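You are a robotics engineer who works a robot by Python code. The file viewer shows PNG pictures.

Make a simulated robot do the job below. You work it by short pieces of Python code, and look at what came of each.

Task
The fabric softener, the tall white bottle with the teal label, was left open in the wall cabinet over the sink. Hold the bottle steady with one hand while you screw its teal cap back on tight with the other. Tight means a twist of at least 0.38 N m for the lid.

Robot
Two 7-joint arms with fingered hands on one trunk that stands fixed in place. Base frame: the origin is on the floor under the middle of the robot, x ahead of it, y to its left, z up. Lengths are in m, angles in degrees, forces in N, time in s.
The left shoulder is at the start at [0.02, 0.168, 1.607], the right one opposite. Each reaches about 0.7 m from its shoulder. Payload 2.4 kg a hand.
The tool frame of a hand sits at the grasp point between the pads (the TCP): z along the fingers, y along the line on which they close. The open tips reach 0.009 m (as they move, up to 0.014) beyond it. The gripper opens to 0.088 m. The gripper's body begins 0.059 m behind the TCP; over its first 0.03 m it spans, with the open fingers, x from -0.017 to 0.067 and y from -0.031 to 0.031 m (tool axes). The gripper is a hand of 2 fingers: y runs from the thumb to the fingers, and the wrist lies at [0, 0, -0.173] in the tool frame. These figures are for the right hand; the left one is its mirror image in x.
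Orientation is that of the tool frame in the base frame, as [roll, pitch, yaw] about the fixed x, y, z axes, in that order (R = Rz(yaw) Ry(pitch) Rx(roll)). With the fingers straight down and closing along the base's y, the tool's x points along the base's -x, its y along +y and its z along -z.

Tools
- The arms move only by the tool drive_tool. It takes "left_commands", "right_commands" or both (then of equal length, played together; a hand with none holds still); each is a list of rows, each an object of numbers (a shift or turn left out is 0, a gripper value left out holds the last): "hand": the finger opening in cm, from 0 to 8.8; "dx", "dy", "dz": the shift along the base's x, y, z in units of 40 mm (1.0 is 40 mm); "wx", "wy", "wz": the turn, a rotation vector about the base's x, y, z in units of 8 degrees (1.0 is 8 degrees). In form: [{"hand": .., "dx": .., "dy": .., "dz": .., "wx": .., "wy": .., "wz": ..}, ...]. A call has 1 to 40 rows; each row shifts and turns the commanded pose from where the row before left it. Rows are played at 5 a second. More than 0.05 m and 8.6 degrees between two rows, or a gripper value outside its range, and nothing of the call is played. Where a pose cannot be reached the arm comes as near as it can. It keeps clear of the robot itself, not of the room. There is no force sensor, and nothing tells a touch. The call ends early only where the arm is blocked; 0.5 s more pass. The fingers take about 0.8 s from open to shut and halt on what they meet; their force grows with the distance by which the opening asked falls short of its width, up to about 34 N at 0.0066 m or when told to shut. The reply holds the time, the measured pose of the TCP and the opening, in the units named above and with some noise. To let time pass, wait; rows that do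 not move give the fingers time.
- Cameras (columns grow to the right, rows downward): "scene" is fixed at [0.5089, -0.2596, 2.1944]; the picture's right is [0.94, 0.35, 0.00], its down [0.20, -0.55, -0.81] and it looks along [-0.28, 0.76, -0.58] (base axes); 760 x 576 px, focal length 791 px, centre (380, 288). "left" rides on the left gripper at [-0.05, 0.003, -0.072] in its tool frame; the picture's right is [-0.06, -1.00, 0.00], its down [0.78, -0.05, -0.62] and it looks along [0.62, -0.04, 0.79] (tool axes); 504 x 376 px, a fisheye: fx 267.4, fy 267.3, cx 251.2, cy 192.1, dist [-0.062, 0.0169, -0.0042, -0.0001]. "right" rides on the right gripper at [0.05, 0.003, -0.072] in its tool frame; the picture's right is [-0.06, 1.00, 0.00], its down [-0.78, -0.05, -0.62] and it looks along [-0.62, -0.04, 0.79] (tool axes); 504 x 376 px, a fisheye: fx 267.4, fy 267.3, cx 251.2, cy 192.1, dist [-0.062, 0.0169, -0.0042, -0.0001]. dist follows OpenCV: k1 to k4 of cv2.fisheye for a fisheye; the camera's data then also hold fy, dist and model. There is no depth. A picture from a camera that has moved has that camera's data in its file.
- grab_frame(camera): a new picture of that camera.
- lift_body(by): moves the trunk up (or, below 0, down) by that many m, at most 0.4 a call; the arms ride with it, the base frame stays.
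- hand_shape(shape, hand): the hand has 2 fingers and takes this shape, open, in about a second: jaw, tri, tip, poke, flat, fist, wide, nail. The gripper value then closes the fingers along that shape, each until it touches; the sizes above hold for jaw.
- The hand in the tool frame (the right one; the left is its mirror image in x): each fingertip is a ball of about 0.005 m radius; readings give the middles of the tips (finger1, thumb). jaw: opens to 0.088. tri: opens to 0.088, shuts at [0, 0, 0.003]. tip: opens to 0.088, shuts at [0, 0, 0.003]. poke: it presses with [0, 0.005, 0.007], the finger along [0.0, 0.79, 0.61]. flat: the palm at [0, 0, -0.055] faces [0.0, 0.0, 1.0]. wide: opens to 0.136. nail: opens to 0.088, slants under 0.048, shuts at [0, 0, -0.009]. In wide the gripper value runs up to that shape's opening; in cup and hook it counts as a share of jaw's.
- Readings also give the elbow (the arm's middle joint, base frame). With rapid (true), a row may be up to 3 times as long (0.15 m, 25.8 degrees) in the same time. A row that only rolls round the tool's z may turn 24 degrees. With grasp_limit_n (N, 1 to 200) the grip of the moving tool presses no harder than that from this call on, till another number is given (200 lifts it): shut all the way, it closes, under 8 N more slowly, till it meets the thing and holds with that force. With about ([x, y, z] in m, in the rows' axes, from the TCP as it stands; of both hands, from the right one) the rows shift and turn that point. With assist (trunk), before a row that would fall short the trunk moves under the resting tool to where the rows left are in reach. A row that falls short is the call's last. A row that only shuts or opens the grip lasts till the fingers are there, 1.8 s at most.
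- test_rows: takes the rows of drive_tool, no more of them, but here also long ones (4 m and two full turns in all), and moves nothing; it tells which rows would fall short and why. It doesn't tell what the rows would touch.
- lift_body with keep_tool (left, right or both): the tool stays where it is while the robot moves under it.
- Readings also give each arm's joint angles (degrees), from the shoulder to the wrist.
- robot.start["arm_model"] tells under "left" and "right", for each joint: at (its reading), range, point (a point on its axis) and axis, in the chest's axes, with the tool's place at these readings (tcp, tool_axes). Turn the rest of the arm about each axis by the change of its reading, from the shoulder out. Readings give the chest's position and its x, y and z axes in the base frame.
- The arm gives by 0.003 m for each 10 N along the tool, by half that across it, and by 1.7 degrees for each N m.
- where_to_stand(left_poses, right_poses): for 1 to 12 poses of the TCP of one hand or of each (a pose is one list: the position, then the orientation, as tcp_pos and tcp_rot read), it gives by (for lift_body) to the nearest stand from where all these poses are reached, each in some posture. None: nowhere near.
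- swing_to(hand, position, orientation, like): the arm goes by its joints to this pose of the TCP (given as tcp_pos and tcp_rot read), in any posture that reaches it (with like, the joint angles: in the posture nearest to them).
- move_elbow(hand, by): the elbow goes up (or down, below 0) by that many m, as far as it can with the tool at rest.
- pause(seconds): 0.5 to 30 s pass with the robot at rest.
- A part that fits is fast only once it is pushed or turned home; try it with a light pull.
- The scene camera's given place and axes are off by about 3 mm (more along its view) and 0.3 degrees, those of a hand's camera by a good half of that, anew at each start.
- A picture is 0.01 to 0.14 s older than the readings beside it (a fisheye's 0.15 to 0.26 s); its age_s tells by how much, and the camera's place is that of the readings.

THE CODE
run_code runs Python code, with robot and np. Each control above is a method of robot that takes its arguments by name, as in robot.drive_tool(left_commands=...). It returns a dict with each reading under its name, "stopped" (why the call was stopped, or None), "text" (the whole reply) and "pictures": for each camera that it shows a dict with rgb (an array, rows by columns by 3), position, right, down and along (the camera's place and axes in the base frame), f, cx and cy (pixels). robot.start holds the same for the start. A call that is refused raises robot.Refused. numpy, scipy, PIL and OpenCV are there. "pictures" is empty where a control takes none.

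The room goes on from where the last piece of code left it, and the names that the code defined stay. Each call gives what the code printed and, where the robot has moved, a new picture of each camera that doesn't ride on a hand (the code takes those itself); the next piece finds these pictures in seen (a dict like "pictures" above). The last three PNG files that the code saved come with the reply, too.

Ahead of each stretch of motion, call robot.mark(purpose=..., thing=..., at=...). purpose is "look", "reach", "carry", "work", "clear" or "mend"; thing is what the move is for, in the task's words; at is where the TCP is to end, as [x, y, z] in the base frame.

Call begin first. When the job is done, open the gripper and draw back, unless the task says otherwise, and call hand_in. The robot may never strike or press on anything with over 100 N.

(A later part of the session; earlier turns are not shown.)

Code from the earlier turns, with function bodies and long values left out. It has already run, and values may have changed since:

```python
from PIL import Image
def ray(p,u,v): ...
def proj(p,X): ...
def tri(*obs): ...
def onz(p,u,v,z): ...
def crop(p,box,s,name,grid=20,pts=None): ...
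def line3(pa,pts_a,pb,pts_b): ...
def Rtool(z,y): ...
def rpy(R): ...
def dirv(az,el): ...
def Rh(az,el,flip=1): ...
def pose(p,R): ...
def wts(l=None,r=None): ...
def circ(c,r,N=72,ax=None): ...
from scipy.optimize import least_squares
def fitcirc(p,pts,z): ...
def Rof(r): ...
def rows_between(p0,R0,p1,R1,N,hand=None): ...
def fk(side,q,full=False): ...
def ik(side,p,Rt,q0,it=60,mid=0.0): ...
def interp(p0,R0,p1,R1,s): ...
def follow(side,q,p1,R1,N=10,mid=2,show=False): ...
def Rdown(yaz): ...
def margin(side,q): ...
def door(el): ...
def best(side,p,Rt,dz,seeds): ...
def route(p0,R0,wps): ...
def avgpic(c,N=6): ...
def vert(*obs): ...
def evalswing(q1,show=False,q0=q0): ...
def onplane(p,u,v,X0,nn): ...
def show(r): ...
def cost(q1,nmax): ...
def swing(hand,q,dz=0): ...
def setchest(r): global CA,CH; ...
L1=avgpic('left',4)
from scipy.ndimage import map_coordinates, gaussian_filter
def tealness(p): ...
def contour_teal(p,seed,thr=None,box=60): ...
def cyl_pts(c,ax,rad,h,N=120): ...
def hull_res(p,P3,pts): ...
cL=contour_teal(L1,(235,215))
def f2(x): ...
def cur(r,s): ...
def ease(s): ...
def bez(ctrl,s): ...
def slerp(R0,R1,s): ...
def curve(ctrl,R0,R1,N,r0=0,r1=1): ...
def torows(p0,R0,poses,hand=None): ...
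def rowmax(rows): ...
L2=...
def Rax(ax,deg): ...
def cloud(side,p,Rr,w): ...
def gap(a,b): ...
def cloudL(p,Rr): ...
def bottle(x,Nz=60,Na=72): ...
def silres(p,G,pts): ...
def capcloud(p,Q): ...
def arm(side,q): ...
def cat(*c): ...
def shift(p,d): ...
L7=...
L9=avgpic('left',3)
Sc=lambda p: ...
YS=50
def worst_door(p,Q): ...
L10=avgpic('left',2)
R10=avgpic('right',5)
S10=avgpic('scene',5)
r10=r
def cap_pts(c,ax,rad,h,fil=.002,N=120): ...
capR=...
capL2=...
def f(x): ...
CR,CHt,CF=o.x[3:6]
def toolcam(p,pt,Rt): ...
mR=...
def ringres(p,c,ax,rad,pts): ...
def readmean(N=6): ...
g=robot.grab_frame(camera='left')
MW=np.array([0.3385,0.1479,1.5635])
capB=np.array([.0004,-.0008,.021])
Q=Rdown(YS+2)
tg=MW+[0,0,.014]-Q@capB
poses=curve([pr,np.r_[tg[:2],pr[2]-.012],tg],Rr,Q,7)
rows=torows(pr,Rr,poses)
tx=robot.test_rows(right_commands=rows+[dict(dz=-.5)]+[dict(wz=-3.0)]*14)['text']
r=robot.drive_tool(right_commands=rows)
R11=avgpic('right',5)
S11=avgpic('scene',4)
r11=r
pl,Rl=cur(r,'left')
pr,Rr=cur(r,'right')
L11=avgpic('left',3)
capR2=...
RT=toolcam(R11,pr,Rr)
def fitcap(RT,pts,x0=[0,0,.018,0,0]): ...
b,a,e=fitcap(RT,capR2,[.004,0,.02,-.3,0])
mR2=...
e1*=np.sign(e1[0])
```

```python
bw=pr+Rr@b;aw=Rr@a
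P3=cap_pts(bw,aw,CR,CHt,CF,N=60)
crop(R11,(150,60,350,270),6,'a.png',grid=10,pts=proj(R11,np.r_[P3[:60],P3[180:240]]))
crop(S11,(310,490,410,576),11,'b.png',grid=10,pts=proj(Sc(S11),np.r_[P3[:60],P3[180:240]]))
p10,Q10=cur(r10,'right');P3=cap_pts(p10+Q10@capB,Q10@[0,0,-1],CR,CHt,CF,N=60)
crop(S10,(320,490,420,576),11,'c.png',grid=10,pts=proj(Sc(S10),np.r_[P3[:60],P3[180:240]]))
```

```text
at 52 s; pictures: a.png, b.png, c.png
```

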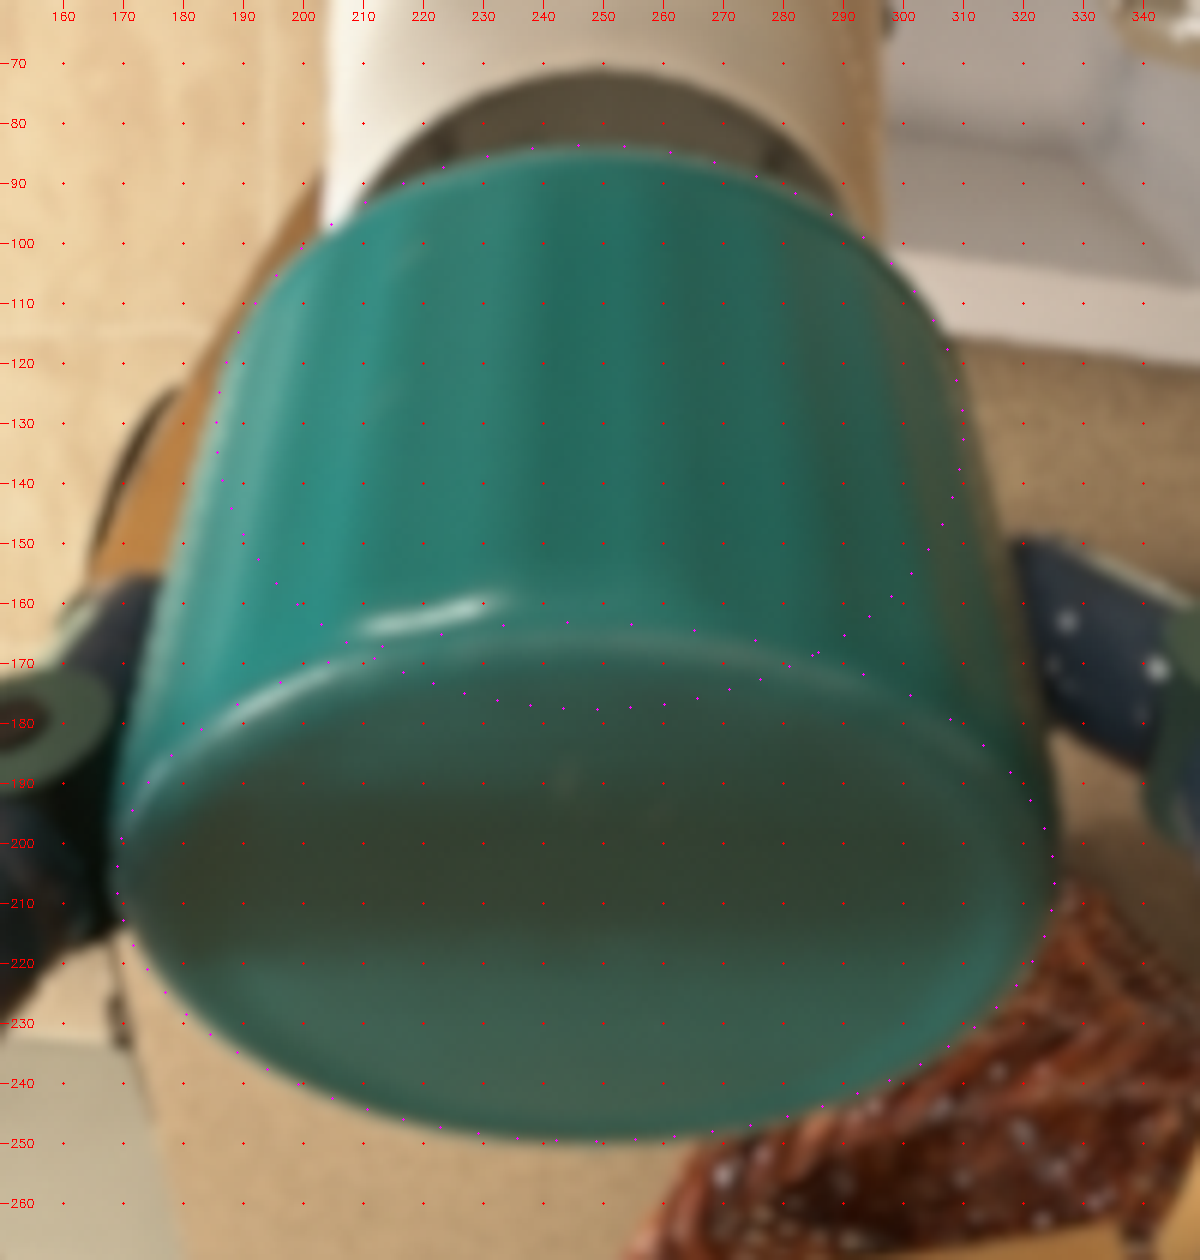

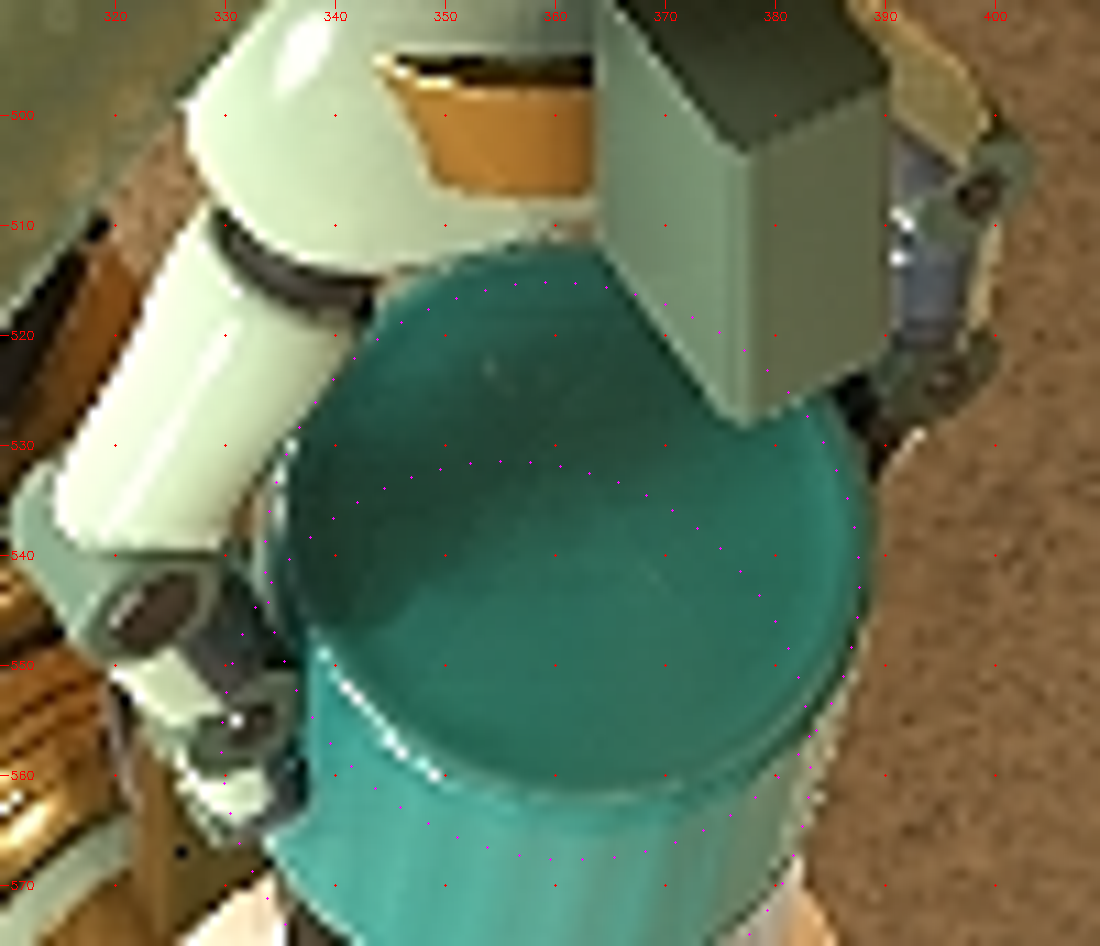

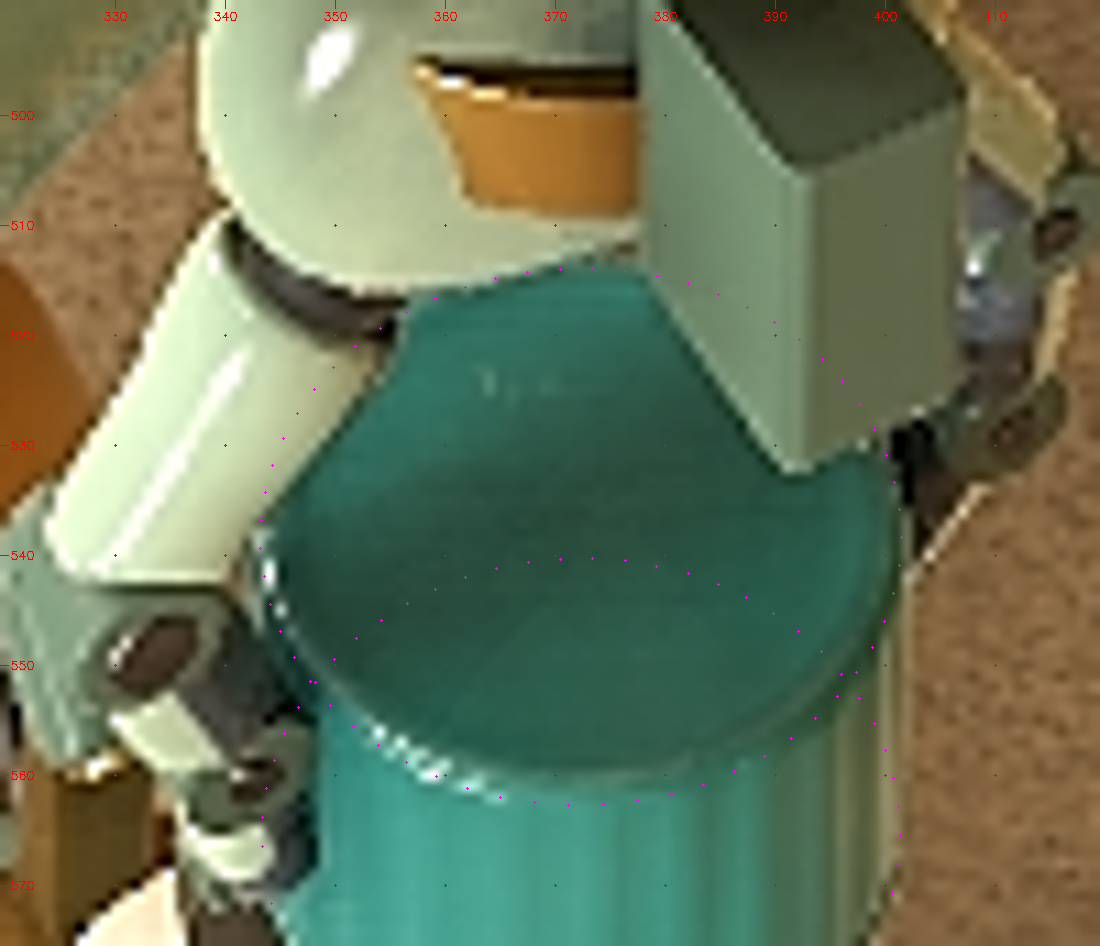

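```python
def cap_pts2(c,ax,rb,rt,h,fil,N=90):
    ax=np.array(ax,float);ax/=np.linalg.norm(ax);e1=np.cross(ax,[1,0.01,0]);e1/=np.linalg.norm(e1);e2=np.cross(ax,e1)
    a=np.linspace(0,2*np.pi,N,endpoint=False);ring=np.outer(np.cos(a),e1)+np.outer(np.sin(a),e2)
    return np.concatenate([c+ring*rb]+[c+ring*(rt-fil+fil*np.cos(t_))+ax*(h-fil+fil*np.sin(t_)) for t_ in (0,.4,.8,1.2,1.57)])
RT10=toolcam(R10,*cur(r10,'right'));RT11=toolcam(R11,*cur(r11,'right'))
ST10=toolcam(Sc(S10),*cur(r10,'right'));ST11=toolcam(Sc(S11),*cur(r11,'right'))
s10sil=np.array([(402,545),(401.7,560),(401,570),(398.5,575),(345,573),(342.5,540)]);s10top=np.array([(344,541),(346,547),(354,556),(360,560.3),(372,561.3),(384,559),(394,552.5),(400.5,542)])
s11sil=np.array([(360,511.3),(351,513),(344,517.5),(334.5,533),(333.5,541),(389,537),(388,548),(384,561),(381,570),(375,575),(334,566),(341,574)]);s11top=np.array([(339,549),(344,555.5),(349,560),(360,562.3),(372,561.3),(381,555),(386.5,546)])
r10top=np.array([(175,169),(185,157),(197,148.5),(225,137),(248,135.5),(275,139),(295,149),(312,163)]);r11top=np.array([(177,187),(188,178),(200,173),(225,167),(250,165.7),(275,168),(295,174.5),(312,185)])
def up(x): a=np.r_[x,-1.];return a/np.linalg.norm(a)
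def f(x):
    rb,rt,h,fil=x[:4];dR=x[4:7];dS=x[7:10];b0,a0_=x[10:13],up(x[13:15]);b1,a1=x[15:18],up(x[18:20]);cs=x[20:23];dL=x[23:26]
    A=cap_pts2(b0,a0_,rb,rt,h,fil);B=cap_pts2(b1,a1,rb,rt,h,fil);C=cap_pts2(cs,[0,0,1],rb,rt,h,fil)
    tipm=np.array([.0003,-.001,.003]);
    def piv(b,a): v=tipm-b;s=v@a;return v-s*a,s
    (o0,s0),(o1,s1)=piv(b0,a0_),piv(b1,a1)
    Rl1=np.c_[L1['right'],L1['down'],L1['along']];Rl2=np.c_[L2['right'],L2['down'],L2['along']]
    return np.r_[hull_res(shift(RT10,dR),A,capR)/.6,hull_res(shift(RT11,dR),B,capR2)/.6,hull_res(shift(RT10,dR),A[360:450],r10top)/2,hull_res(shift(RT11,dR),B[360:450],r11top)/2,
      hull_res(shift(ST10,dS),A,s10sil)/.6,hull_res(shift(ST11,dS),B,s11sil)/.6,hull_res(shift(ST10,dS),A[360:450],s10top)/1,hull_res(shift(ST11,dS),B[360:450],s11top)/1,
      hull_res(shift(L2,Rl2@dL),C,capL2)/.7,hull_res(shift(L1,Rl1@dL),C,cL[::4])/.8,dR/.0018,dS/.003,dL/.0018,o0[:2]/.001,(o1-o0)[:2]/.001,(s1-s0)/.001,(fil-.002)/.001,x[13:15]/.03]
x0=np.r_[.0243,.024,.0366,.002,0,0,0,0,0,0,capB,0,0,.004,-.001,.021,-.27,0,.5433,.3288,1.4191,0,0,0]
o=least_squares(f,x0,x_scale=.001*np.r_[np.ones(13),20,20,1,1,1,20,20,np.ones(6)],loss='soft_l1');xc=o.x
print('rb rt h fil',xc[:4],'dR',xc[4:7],'dS',xc[7:10],'dL',xc[23:26],np.abs(o.fun).mean())
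print('level',xc[10:13],up(xc[13:15]));b1,a1=xc[15:18],up(xc[18:20]);print('tilted',b1,a1,np.degrees(np.arccos(-a1[2])))
e1=np.cross([0,1,0],a1);e1*=np.sign(e1[0]);print('rim +x',b1+e1*xc[0],'rim -x',b1-e1*xc[0])
dR=xc[4:7]
def fitmouth(RT,pts,rad,x0): 
    o=least_squares(lambda x:ringres(shift(RT,dR),x,[0,0,-1],rad,pts),x0,x_scale=.001);return o.x,np.abs(o.fun).mean()
m10,e=fitmouth(RT10,mR,.0217,[.035,.005,.075]);p10,Q10=cur(r10,'right');MW=p10+Q10@m10;print('mouth before',m10,MW,(MW-pr)@Rr)
o=least_squares(lambda x:ringres(shift(RT11,dR),np.r_[x,((MW-pr)@Rr)[2]],[0,0,-1],.0217,mR2),[0,0],x_scale=.001);m11=np.r_[o.x,((MW-pr)@Rr)[2]];print('mouth now',m11,np.abs(o.fun).mean(),fitmouth(RT11,mR2,.0217,m11))
```

```text
rb rt h fil [0.0245 0.0241 0.0354 0.0016] dR [-0.0002  0.     -0.0013] dS [-0.     -0.0008  0.0016] dL [-0.001   0.0002  0.0006] 0.5907192189741701
level [ 0.0004 -0.0006  0.0186] [-0.0176 -0.0208 -0.9996]
tilted [ 0.0023 -0.002   0.0214] [-0.2489 -0.0154 -0.9684] 14.439909246544762
rim +x [ 0.026  -0.002   0.0154] rim -x [-0.0214 -0.002   0.0275]
mouth before [0.0356 0.0049 0.0739] [0.3387 0.1478 1.5645] [-0.0008 -0.0018  0.0372]
mouth now [ 0.0037 -0.0012  0.0372] 0.8146535537146972 (array([ 0.0018, -0.0014,  0.048 ]), np.float64(0.06824212831974466))
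at 52 s; pictures: none, as the robot has not moved
```

```python
def gam(p,g=0.6): q=dict(p);q['rgb']=(255*(p['rgb']/255.)**g).astype(np.uint8);return q
ims=[]
for p in (L7,L9,L10,L11):
    crop(gam(p),(70,50,200,376),3,'t.png',grid=20);ims.append(np.array(Image.open('t.png')))
Image.fromarray(np.concatenate(ims,1)).save('a.png')
ims=[]
for p in (L7,L9,L10,L11):
    crop(gam(p),(290,50,420,376),3,'t.png',grid=20);ims.append(np.array(Image.open('t.png')))
Image.fromarray(np.concatenate(ims,1)).save('b.png')
import os;os.remove('t.png')
```

```text
at 52 s; pictures: a.png, b.png
```

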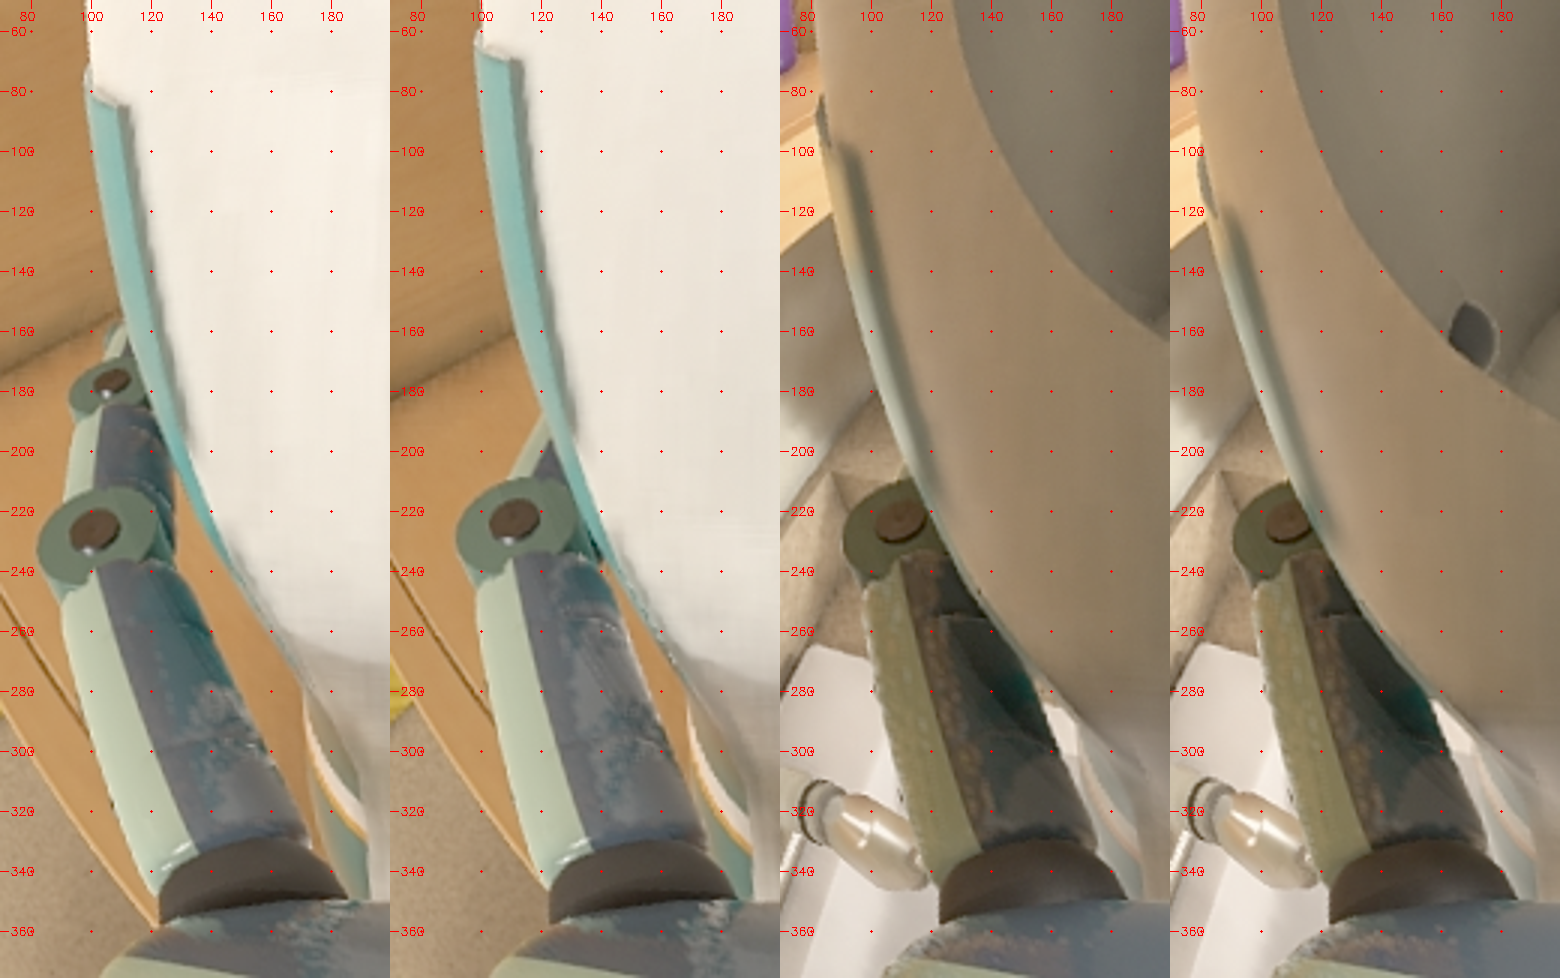

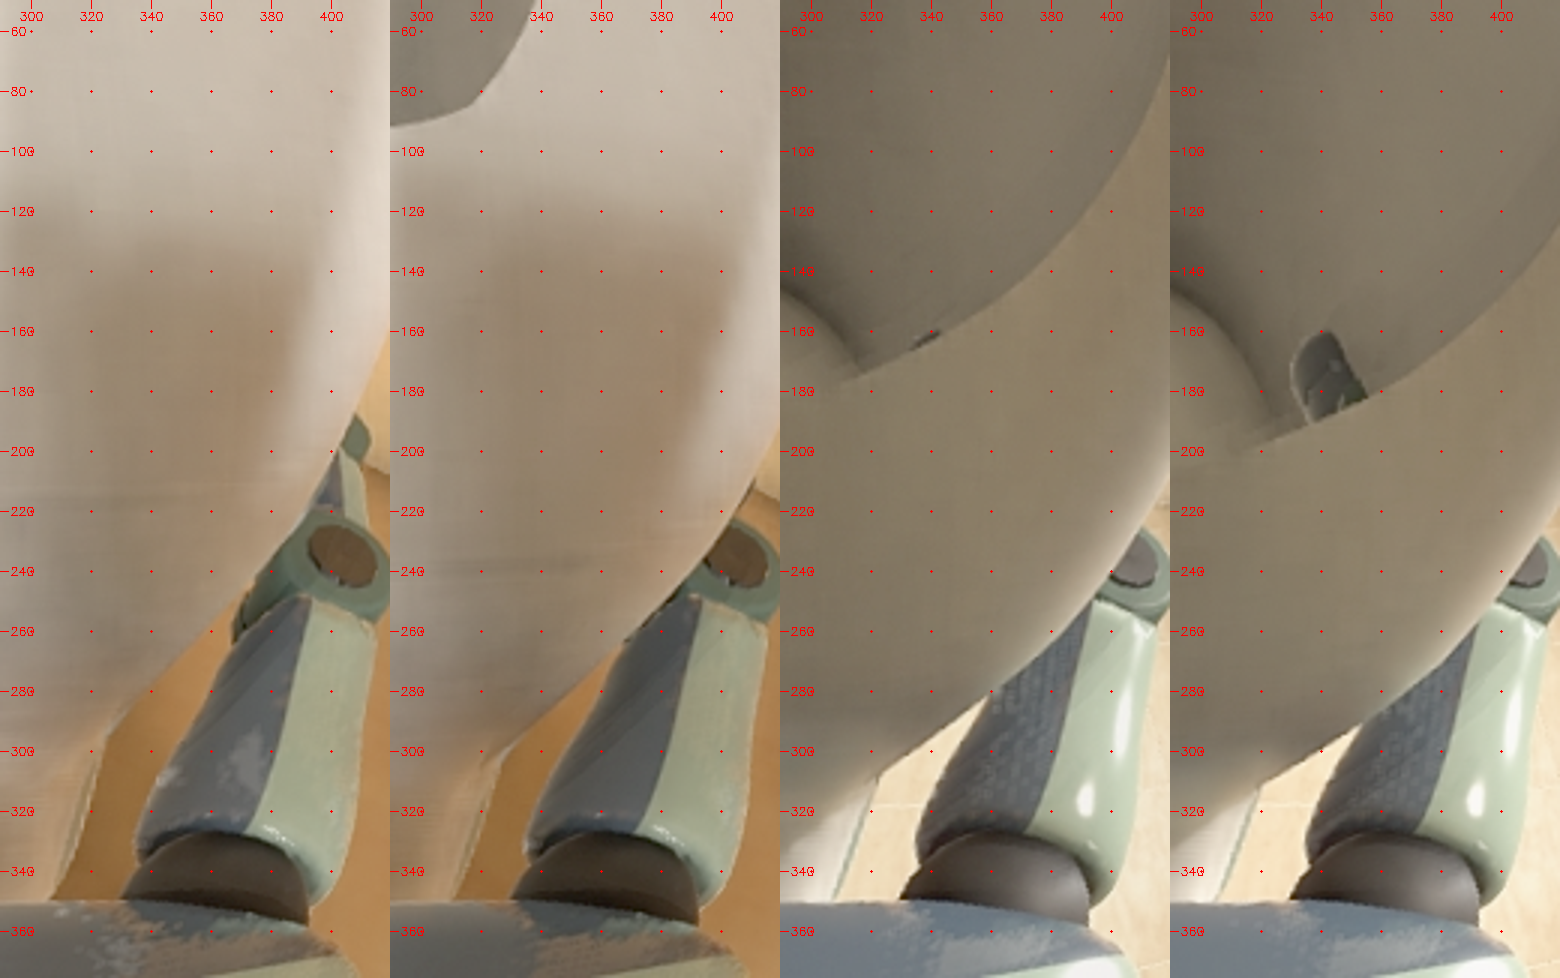

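```python
LT=toolcam(L11,*cur(r11,'left'));print(LT['position'])
for y in (.021,.023):
    print(y,[onplane(LT,u,v,np.array([0,y,0]),np.array([0,1.,0])).round(4) for u,v in [(110,85.5),(110,70),(93,99),(89,123)]])
ims=[]
for p in (L10,L11):
    q=dict(p);q['rgb']=np.clip((p['rgb'].astype(float)-30)*3.2,0,255).astype(np.uint8)
    crop(q,(150,110,370,215),6,'t.png',grid=10);ims.append(np.array(Image.open('t.png')))
Image.fromarray(np.concatenate(ims,0)).save('a.png');os.remove('t.png')
```

```text
[-0.0498  0.0041 -0.0719]
0.021 [array([-0.0424,  0.021 , -0.0429]), array([-0.0443,  0.021 , -0.0425]), array([-0.0422,  0.021 , -0.0472]), array([-0.04  ,  0.021 , -0.0489])]
0.023 [array([-0.0415,  0.023 , -0.0395]), array([-0.0437,  0.023 , -0.039 ]), array([-0.0413,  0.023 , -0.0443]), array([-0.0388,  0.023 , -0.0461])]
at 52 s; pictures: a.png
```

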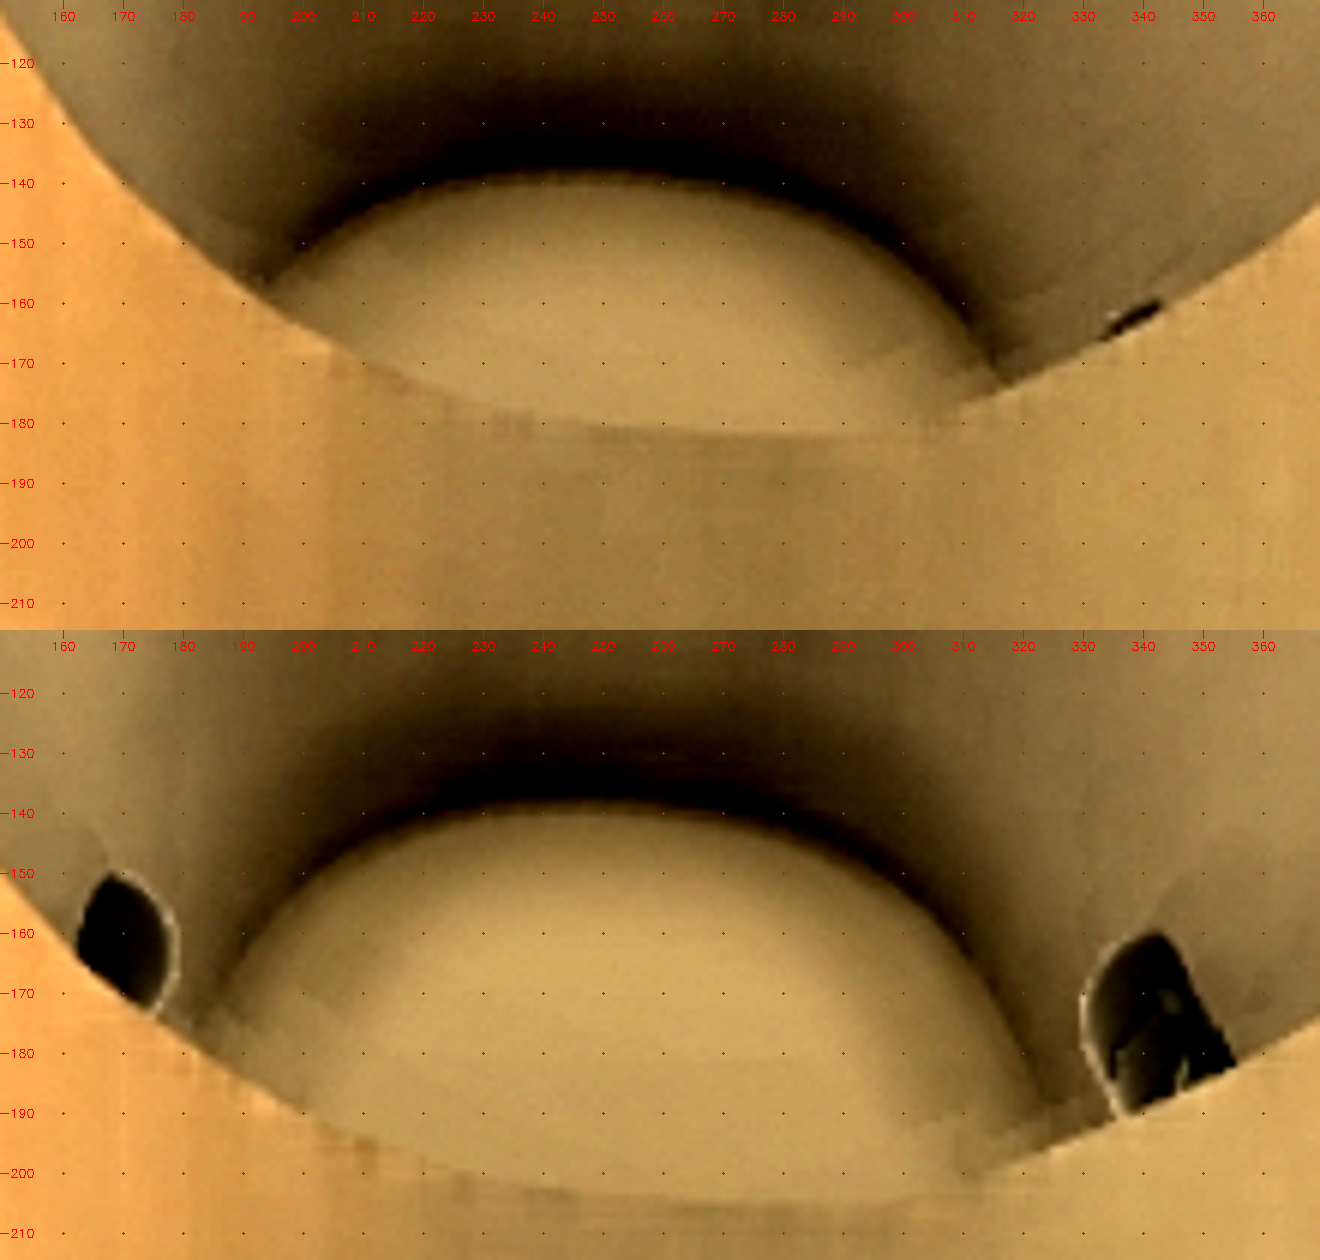

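```python
pF,RF=cur(r11,'right');PV=np.array([.026,0,.0154])
def Ry(d): return Rax([0,1,0],d)
def rock(phi,D): return pF+RF@(PV+np.array(D)-Ry(phi)@PV),RF@Ry(phi)
A=[rock(-1,[0,0,-.0015]),rock(-3.5,[.0012,.0002,-.0022]),rock(-6.5,[.003,.0004,-.0022]),rock(-9,[.0045,.0005,-.002])]
B=[rock(-12,[.005,.0005,.001]),rock(-15,[.005,.0005,.004]),rock(-17,[.005,.0005,.008]),rock(-17,[.004,.0005,.018])]
print(robot.test_rows(right_commands=torows(pF,RF,A+B))['text'])
robot.mark(purpose='mend',thing='teal cap',at=[float(x) for x in B[-1][0]])
r=robot.drive_tool(right_commands=torows(pF,RF,A));show(r);print(A[-1][0],r['right_fingertips'],r['left_fingertips'])
R12=avgpic('right',4);S12=avgpic('scene',3);L12=avgpic('left',2);r12=r
crop(R12,(120,0,380,290),5,'a.png',grid=10,pts=capR2);crop(S12,(290,470,420,576),8,'b.png',grid=10);crop(gam(L12),(60,50,440,376),2,'c.png',pts=[(89,123)])
```

```text
every row is in reach
right fingertips at the last pose, as now bent (base frame): [[0.348, 0.174, 1.585], [0.316, 0.133, 1.585]]
left [0.3401, 0.1487, 1.4365] [161.3, 89.8, 121.1] w 0.0613 q [-19.3, 59.5, -9.7, 131.3, 21.5, 1.9, 116.5] el [-0.0026, 0.3961, 1.4636]
right [0.3336, 0.1538, 1.6057] [179.9, 8.7, 142.1] w 0.0414 q [120.6, -14.7, -89.9, 62.7, -68.0, 100.1, -154.1] el [0.2377, -0.0684, 1.7362]
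t 53.1 stopped None chest [0.0046, 0.0034, 1.6066]
[0.3338 0.1544 1.6076] [[0.0005, 0.025, 0.0029], [0.0, -0.027, 0.0033]] [[-0.0001, 0.0316, 0.0052], [-0.0005, -0.0315, 0.0052]]
at 53 s; pictures: scene, a.png, b.png, c.png
```

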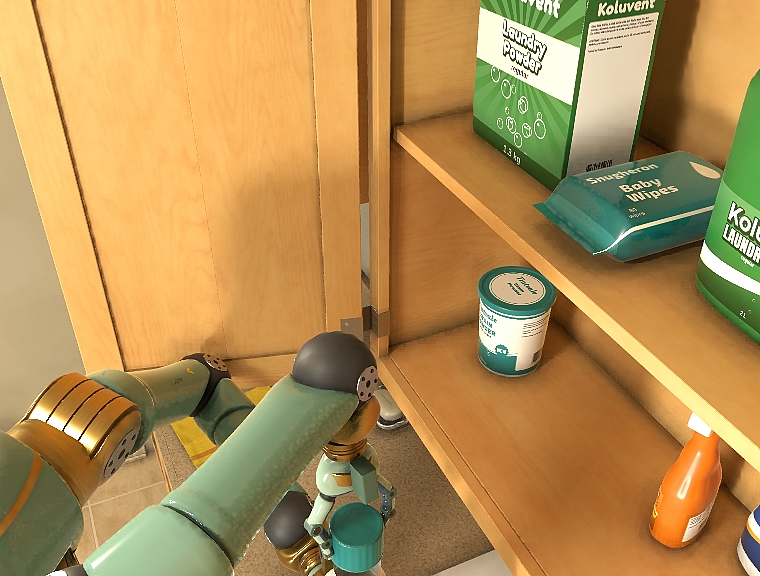

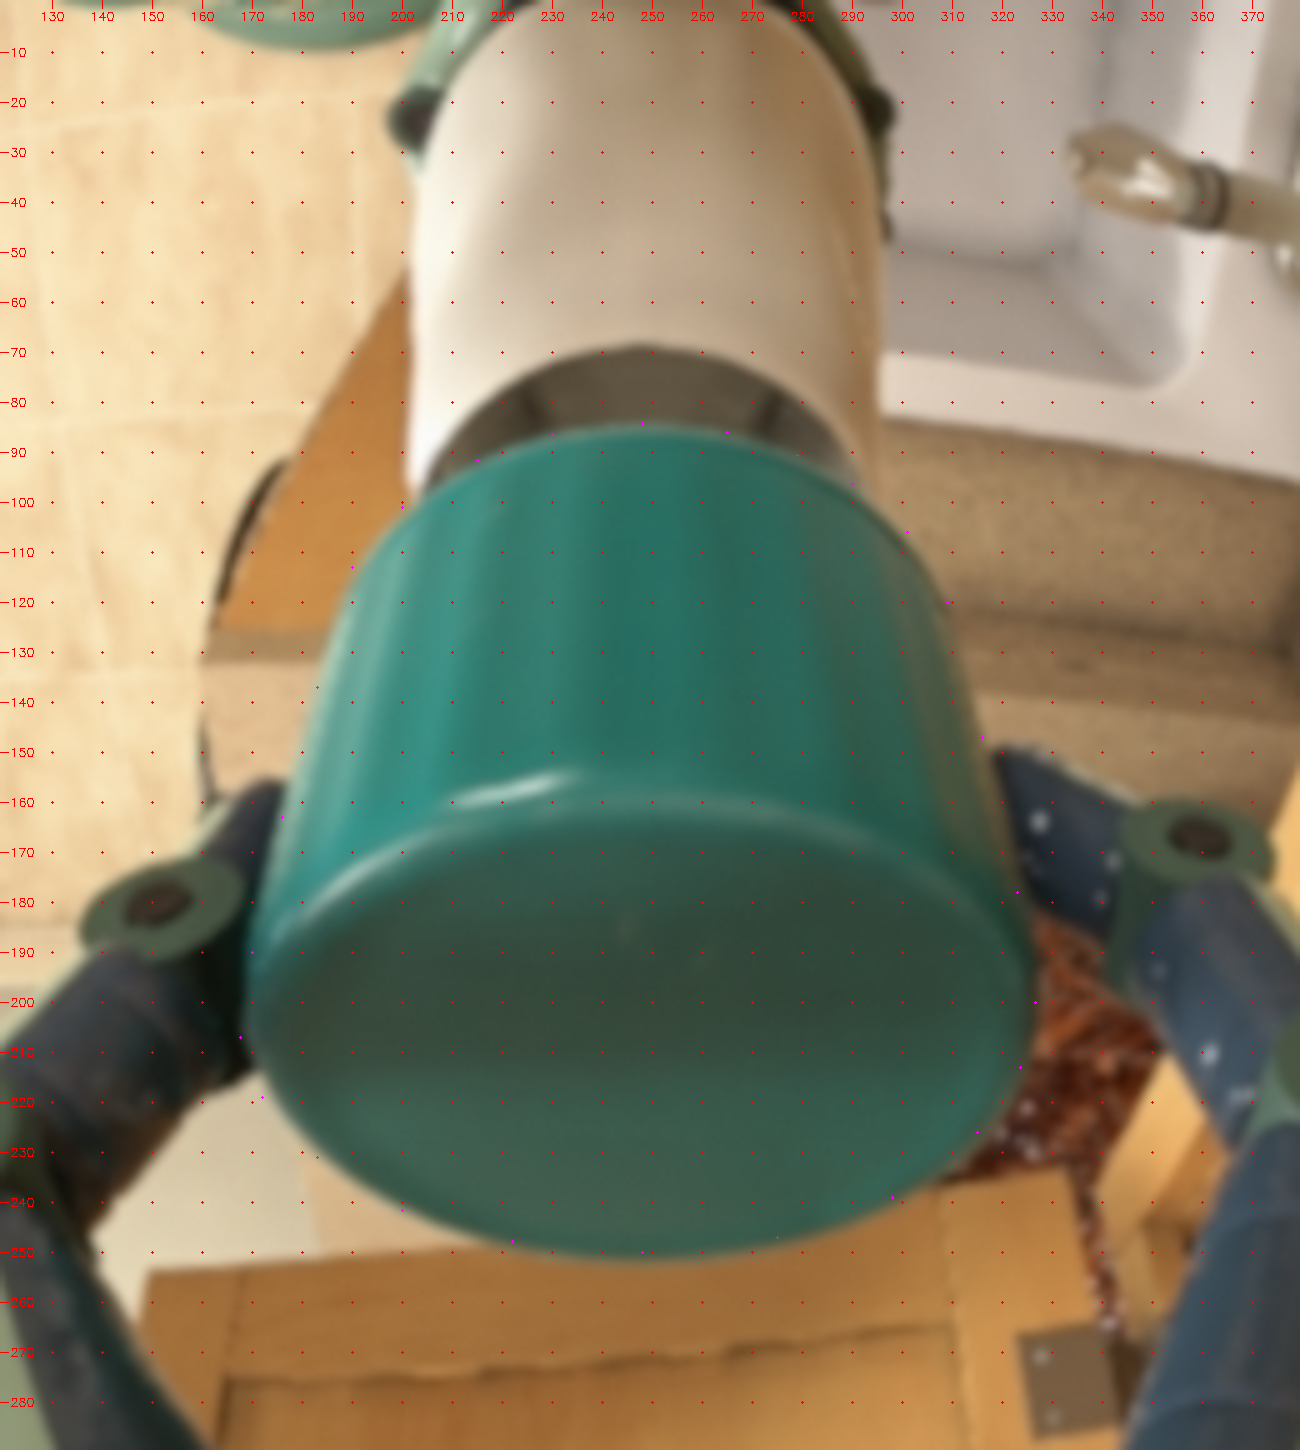

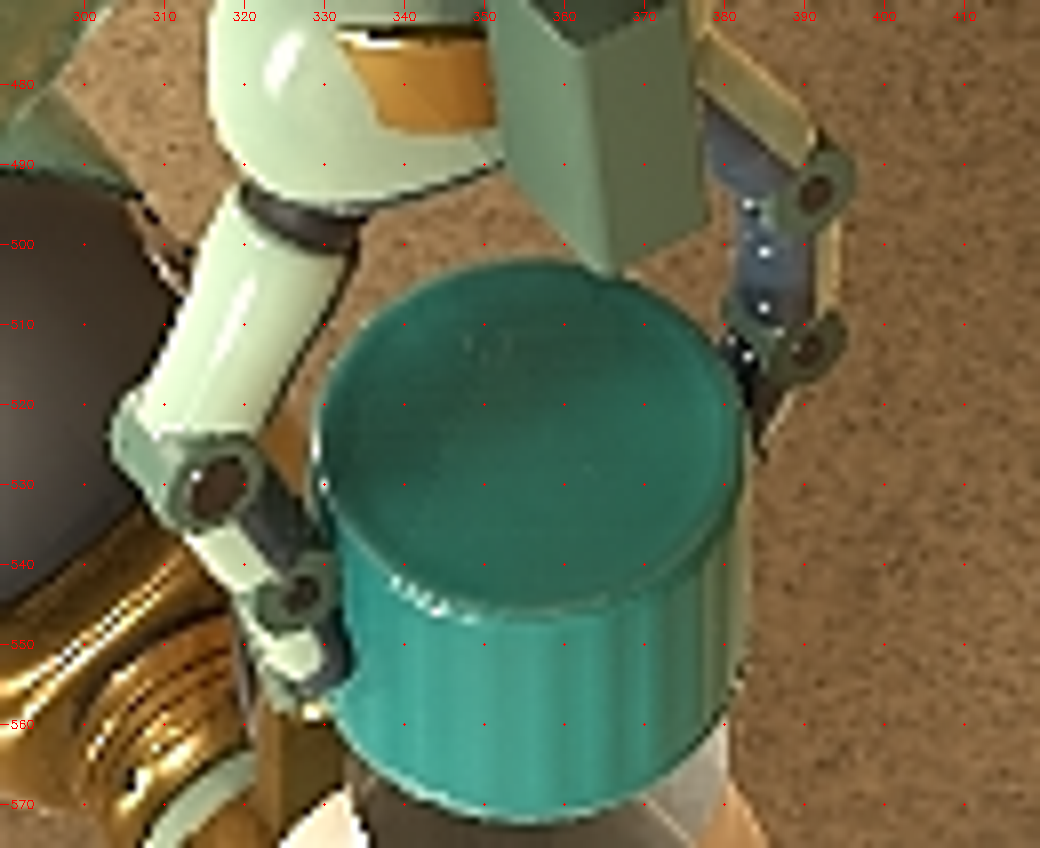

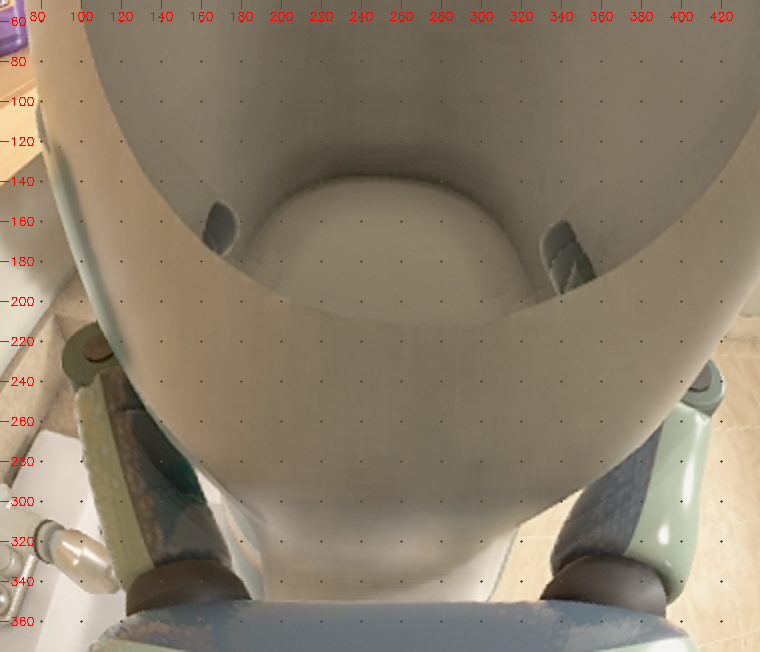

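```python
def capsil(p,guess,rng_=7):
    """refine cap silhouette: search along normals of a predicted outline for the teal edge"""
    from scipy.spatial import ConvexHull
    q=proj(p,guess);h=q[ConvexHull(q).vertices];h=np.r_[h,h[:1]];s=np.r_[0,np.cumsum(np.linalg.norm(np.diff(h,axis=0),axis=1))]
    u=np.linspace(0,s[-1],70,endpoint=False);Pp=np.c_[np.interp(u,s,h[:,0]),np.interp(u,s,h[:,1])]
    T_=np.roll(Pp,-1,0)-np.roll(Pp,1,0);Nn=np.c_[T_[:,1],-T_[:,0]];Nn/=np.linalg.norm(Nn,axis=1,keepdims=True)
    if ((Pp-Pp.mean(0))*Nn).sum()<0:Nn=-Nn
    a=p['rgb'].astype(float);ch=(a[...,1]-a[...,0]);out=[];d=np.arange(-rng_,rng_+.1,.25)
    for c,nn in zip(Pp,Nn):
        X=c+d[:,None]*nn
        if X[:,1].max()>a.shape[0]-1: continue
        v=map_coordinates(ch,[X[:,1],X[:,0]],order=1);g=-np.gradient(gaussian_filter(v,3));i=g.argmax()
        if 2<i<len(d)-3 and v[:6].mean()-v[-6:].mean()>22 and v[-6:].mean()<3: out.append(X[i])
    return np.array(out)
rb,rt_,hc,fil=xc[:4];dS=xc[7:10]
def capstate(Rp,Sp,rr_,x0,name=None):
    pt,Q=cur(rr_,'right');RT=shift(toolcam(Rp,pt,Q),dR);ST=shift(toolcam(Sc(Sp),pt,Q),Q.T@Q10@dS);x=np.array(x0,float)
    for it in range(3):
        G=cap_pts2(x[:3],up(x[3:]),rb,rt_,hc,fil);e1=capsil(RT,G,8 if it==0 else 5);e2=capsil(ST,G,5 if it==0 else 3.5)
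        def f(x):
            G=cap_pts2(x[:3],up(x[3:]),rb,rt_,hc,fil);return np.r_[hull_res(RT,G,e1),hull_res(ST,G,e2) if len(e2) else []]
        o=least_squares(f,x,x_scale=[.001]*3+[.02]*2,loss='soft_l1',f_scale=.7);x=o.x
    print('cap bottom',x[:3],'tilt in tool',np.degrees(x[3:]).round(1),'world bottom',pt+Q@x[:3],'axis',Q@up(x[3:]),'res',np.abs(o.fun).mean().round(2),len(e1),len(e2))
    return x,pt+Q@x[:3],Q@up(x[3:])
x12,bw,aw=capstate(R12,S12,r12,[.002,-.001,.02,-.21,0])
print('in F: bottom',(bw-pF)@RF,'axis',aw@RF)
mR3=np.array([(248,68.4),(235,70.3),(225,74.3),(215,81.5),(208,89.5),(204.5,96),(260,69.8),(270,73.8),(280,81),(287,89),(290,94)])
RF12=toolcam(shift(R12,cur(r12,'right')[1]@dR),pF,RF)
for z in (.037,.041):
    o=least_squares(lambda x:ringres(RF12,np.r_[x,z],[.05,0,-1],.0219,mR3),[0,0],x_scale=.001);print('mouth in F',z,o.x,np.abs(o.fun).mean())
mS=np.array([(333.3,567),(334.5,572),(336,575.5),(380.3,561),(380.5,568),(378,574)])
SF=shift(toolcam(Sc(S12),pF,RF),RF.T@Q10@dS)
o=least_squares(lambda x:np.r_[ringres(RF12,x[:3],[.05,0,-1],x[3],mR3),ringres(SF,x[:3],[.05,0,-1],x[3],mS),(x[3]-.0219)/.0004],[0,0,.04,.0219],x_scale=.001);print('both',o.x,np.abs(o.fun).mean())
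```

```text
cap bottom [ 0.0008 -0.0016  0.0197] tilt in tool [-9.4  0. ] world bottom [0.3344 0.1512 1.5861] axis [ 0.0076 -0.0073  0.9999] res 0.45 59 56
in F: bottom [ 0.0048 -0.0017  0.0156] axis [-0.007  -0.0011 -1.    ]
mouth in F 0.037 [ 0.0048 -0.0016] 0.7555101632000355
mouth in F 0.041 [ 0.0035 -0.0017] 0.3845147728651579
both [ 0.0039 -0.0017  0.041   0.0216] 0.251742492797929
at 53 s; pictures: none, as the robot has not moved
```

```python
pr,Rr=cur(r,'right');dn_=RF@np.array([-.045,0,1]);piv=bw
def about(p,Q,c,Rw,d): return c+Rw@(p-c)+d,Rw@Q
poses=[about(pr,Rr,piv,Rax(RF[:,1],-a_),dn_*d_) for a_,d_ in [(1,.001),(2,.003),(2,.006),(2,.009),(2,.012)]]
r=robot.drive_tool(right_commands=torows(pr,Rr,poses));show(r);print(poses[-1][0],r['right_fingertips'],r['left_fingertips'])
R13=avgpic('right',4);S13=avgpic('scene',3);L13=avgpic('left',2);r13=r
x13,bw,aw=capstate(R13,S13,r13,x12);print('in F: bottom',(bw-pF)@RF,'axis',aw@RF)
crop(R13,(120,0,380,290),5,'a.png',grid=10,pts=capR2);crop(S13,(290,470,420,576),8,'b.png',grid=10);crop(gam(L13),(60,50,440,376),2,'c.png',pts=[(89,123)])
```

```text
left [0.3416, 0.1487, 1.4365] [-178.5, 89.9, 141.3] w 0.0613 q [-19.4, 59.6, -9.4, 131.5, 21.7, 1.8, 116.6] el [-0.001, 0.3989, 1.4653]
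right [0.3337, 0.1523, 1.5924] [179.9, 10.8, 142.6] w 0.0414 q [121.4, -14.8, -92.9, 65.5, -67.7, 97.5, -153.2] el [0.2384, -0.0729, 1.738]
t 54.4 stopped None chest [0.0042, 0.0041, 1.6042]
[0.3335 0.1539 1.5936] [[0.0005, 0.025, 0.0029], [0.0004, -0.0279, 0.002]] [[-0.0001, 0.0316, 0.0052], [-0.0005, -0.0315, 0.0052]]
cap bottom [ 0.0025 -0.002   0.0192] tilt in tool [-6.1 -0.1] world bottom [0.3334 0.15   1.5731] axis [-0.0676  0.0467  0.9966] res 0.66 61 43
in F: bottom [ 0.0047 -0.0032  0.0286] axis [ 0.0855 -0.0045 -0.9963]
at 54 s; pictures: scene, a.png, b.png, c.png
```

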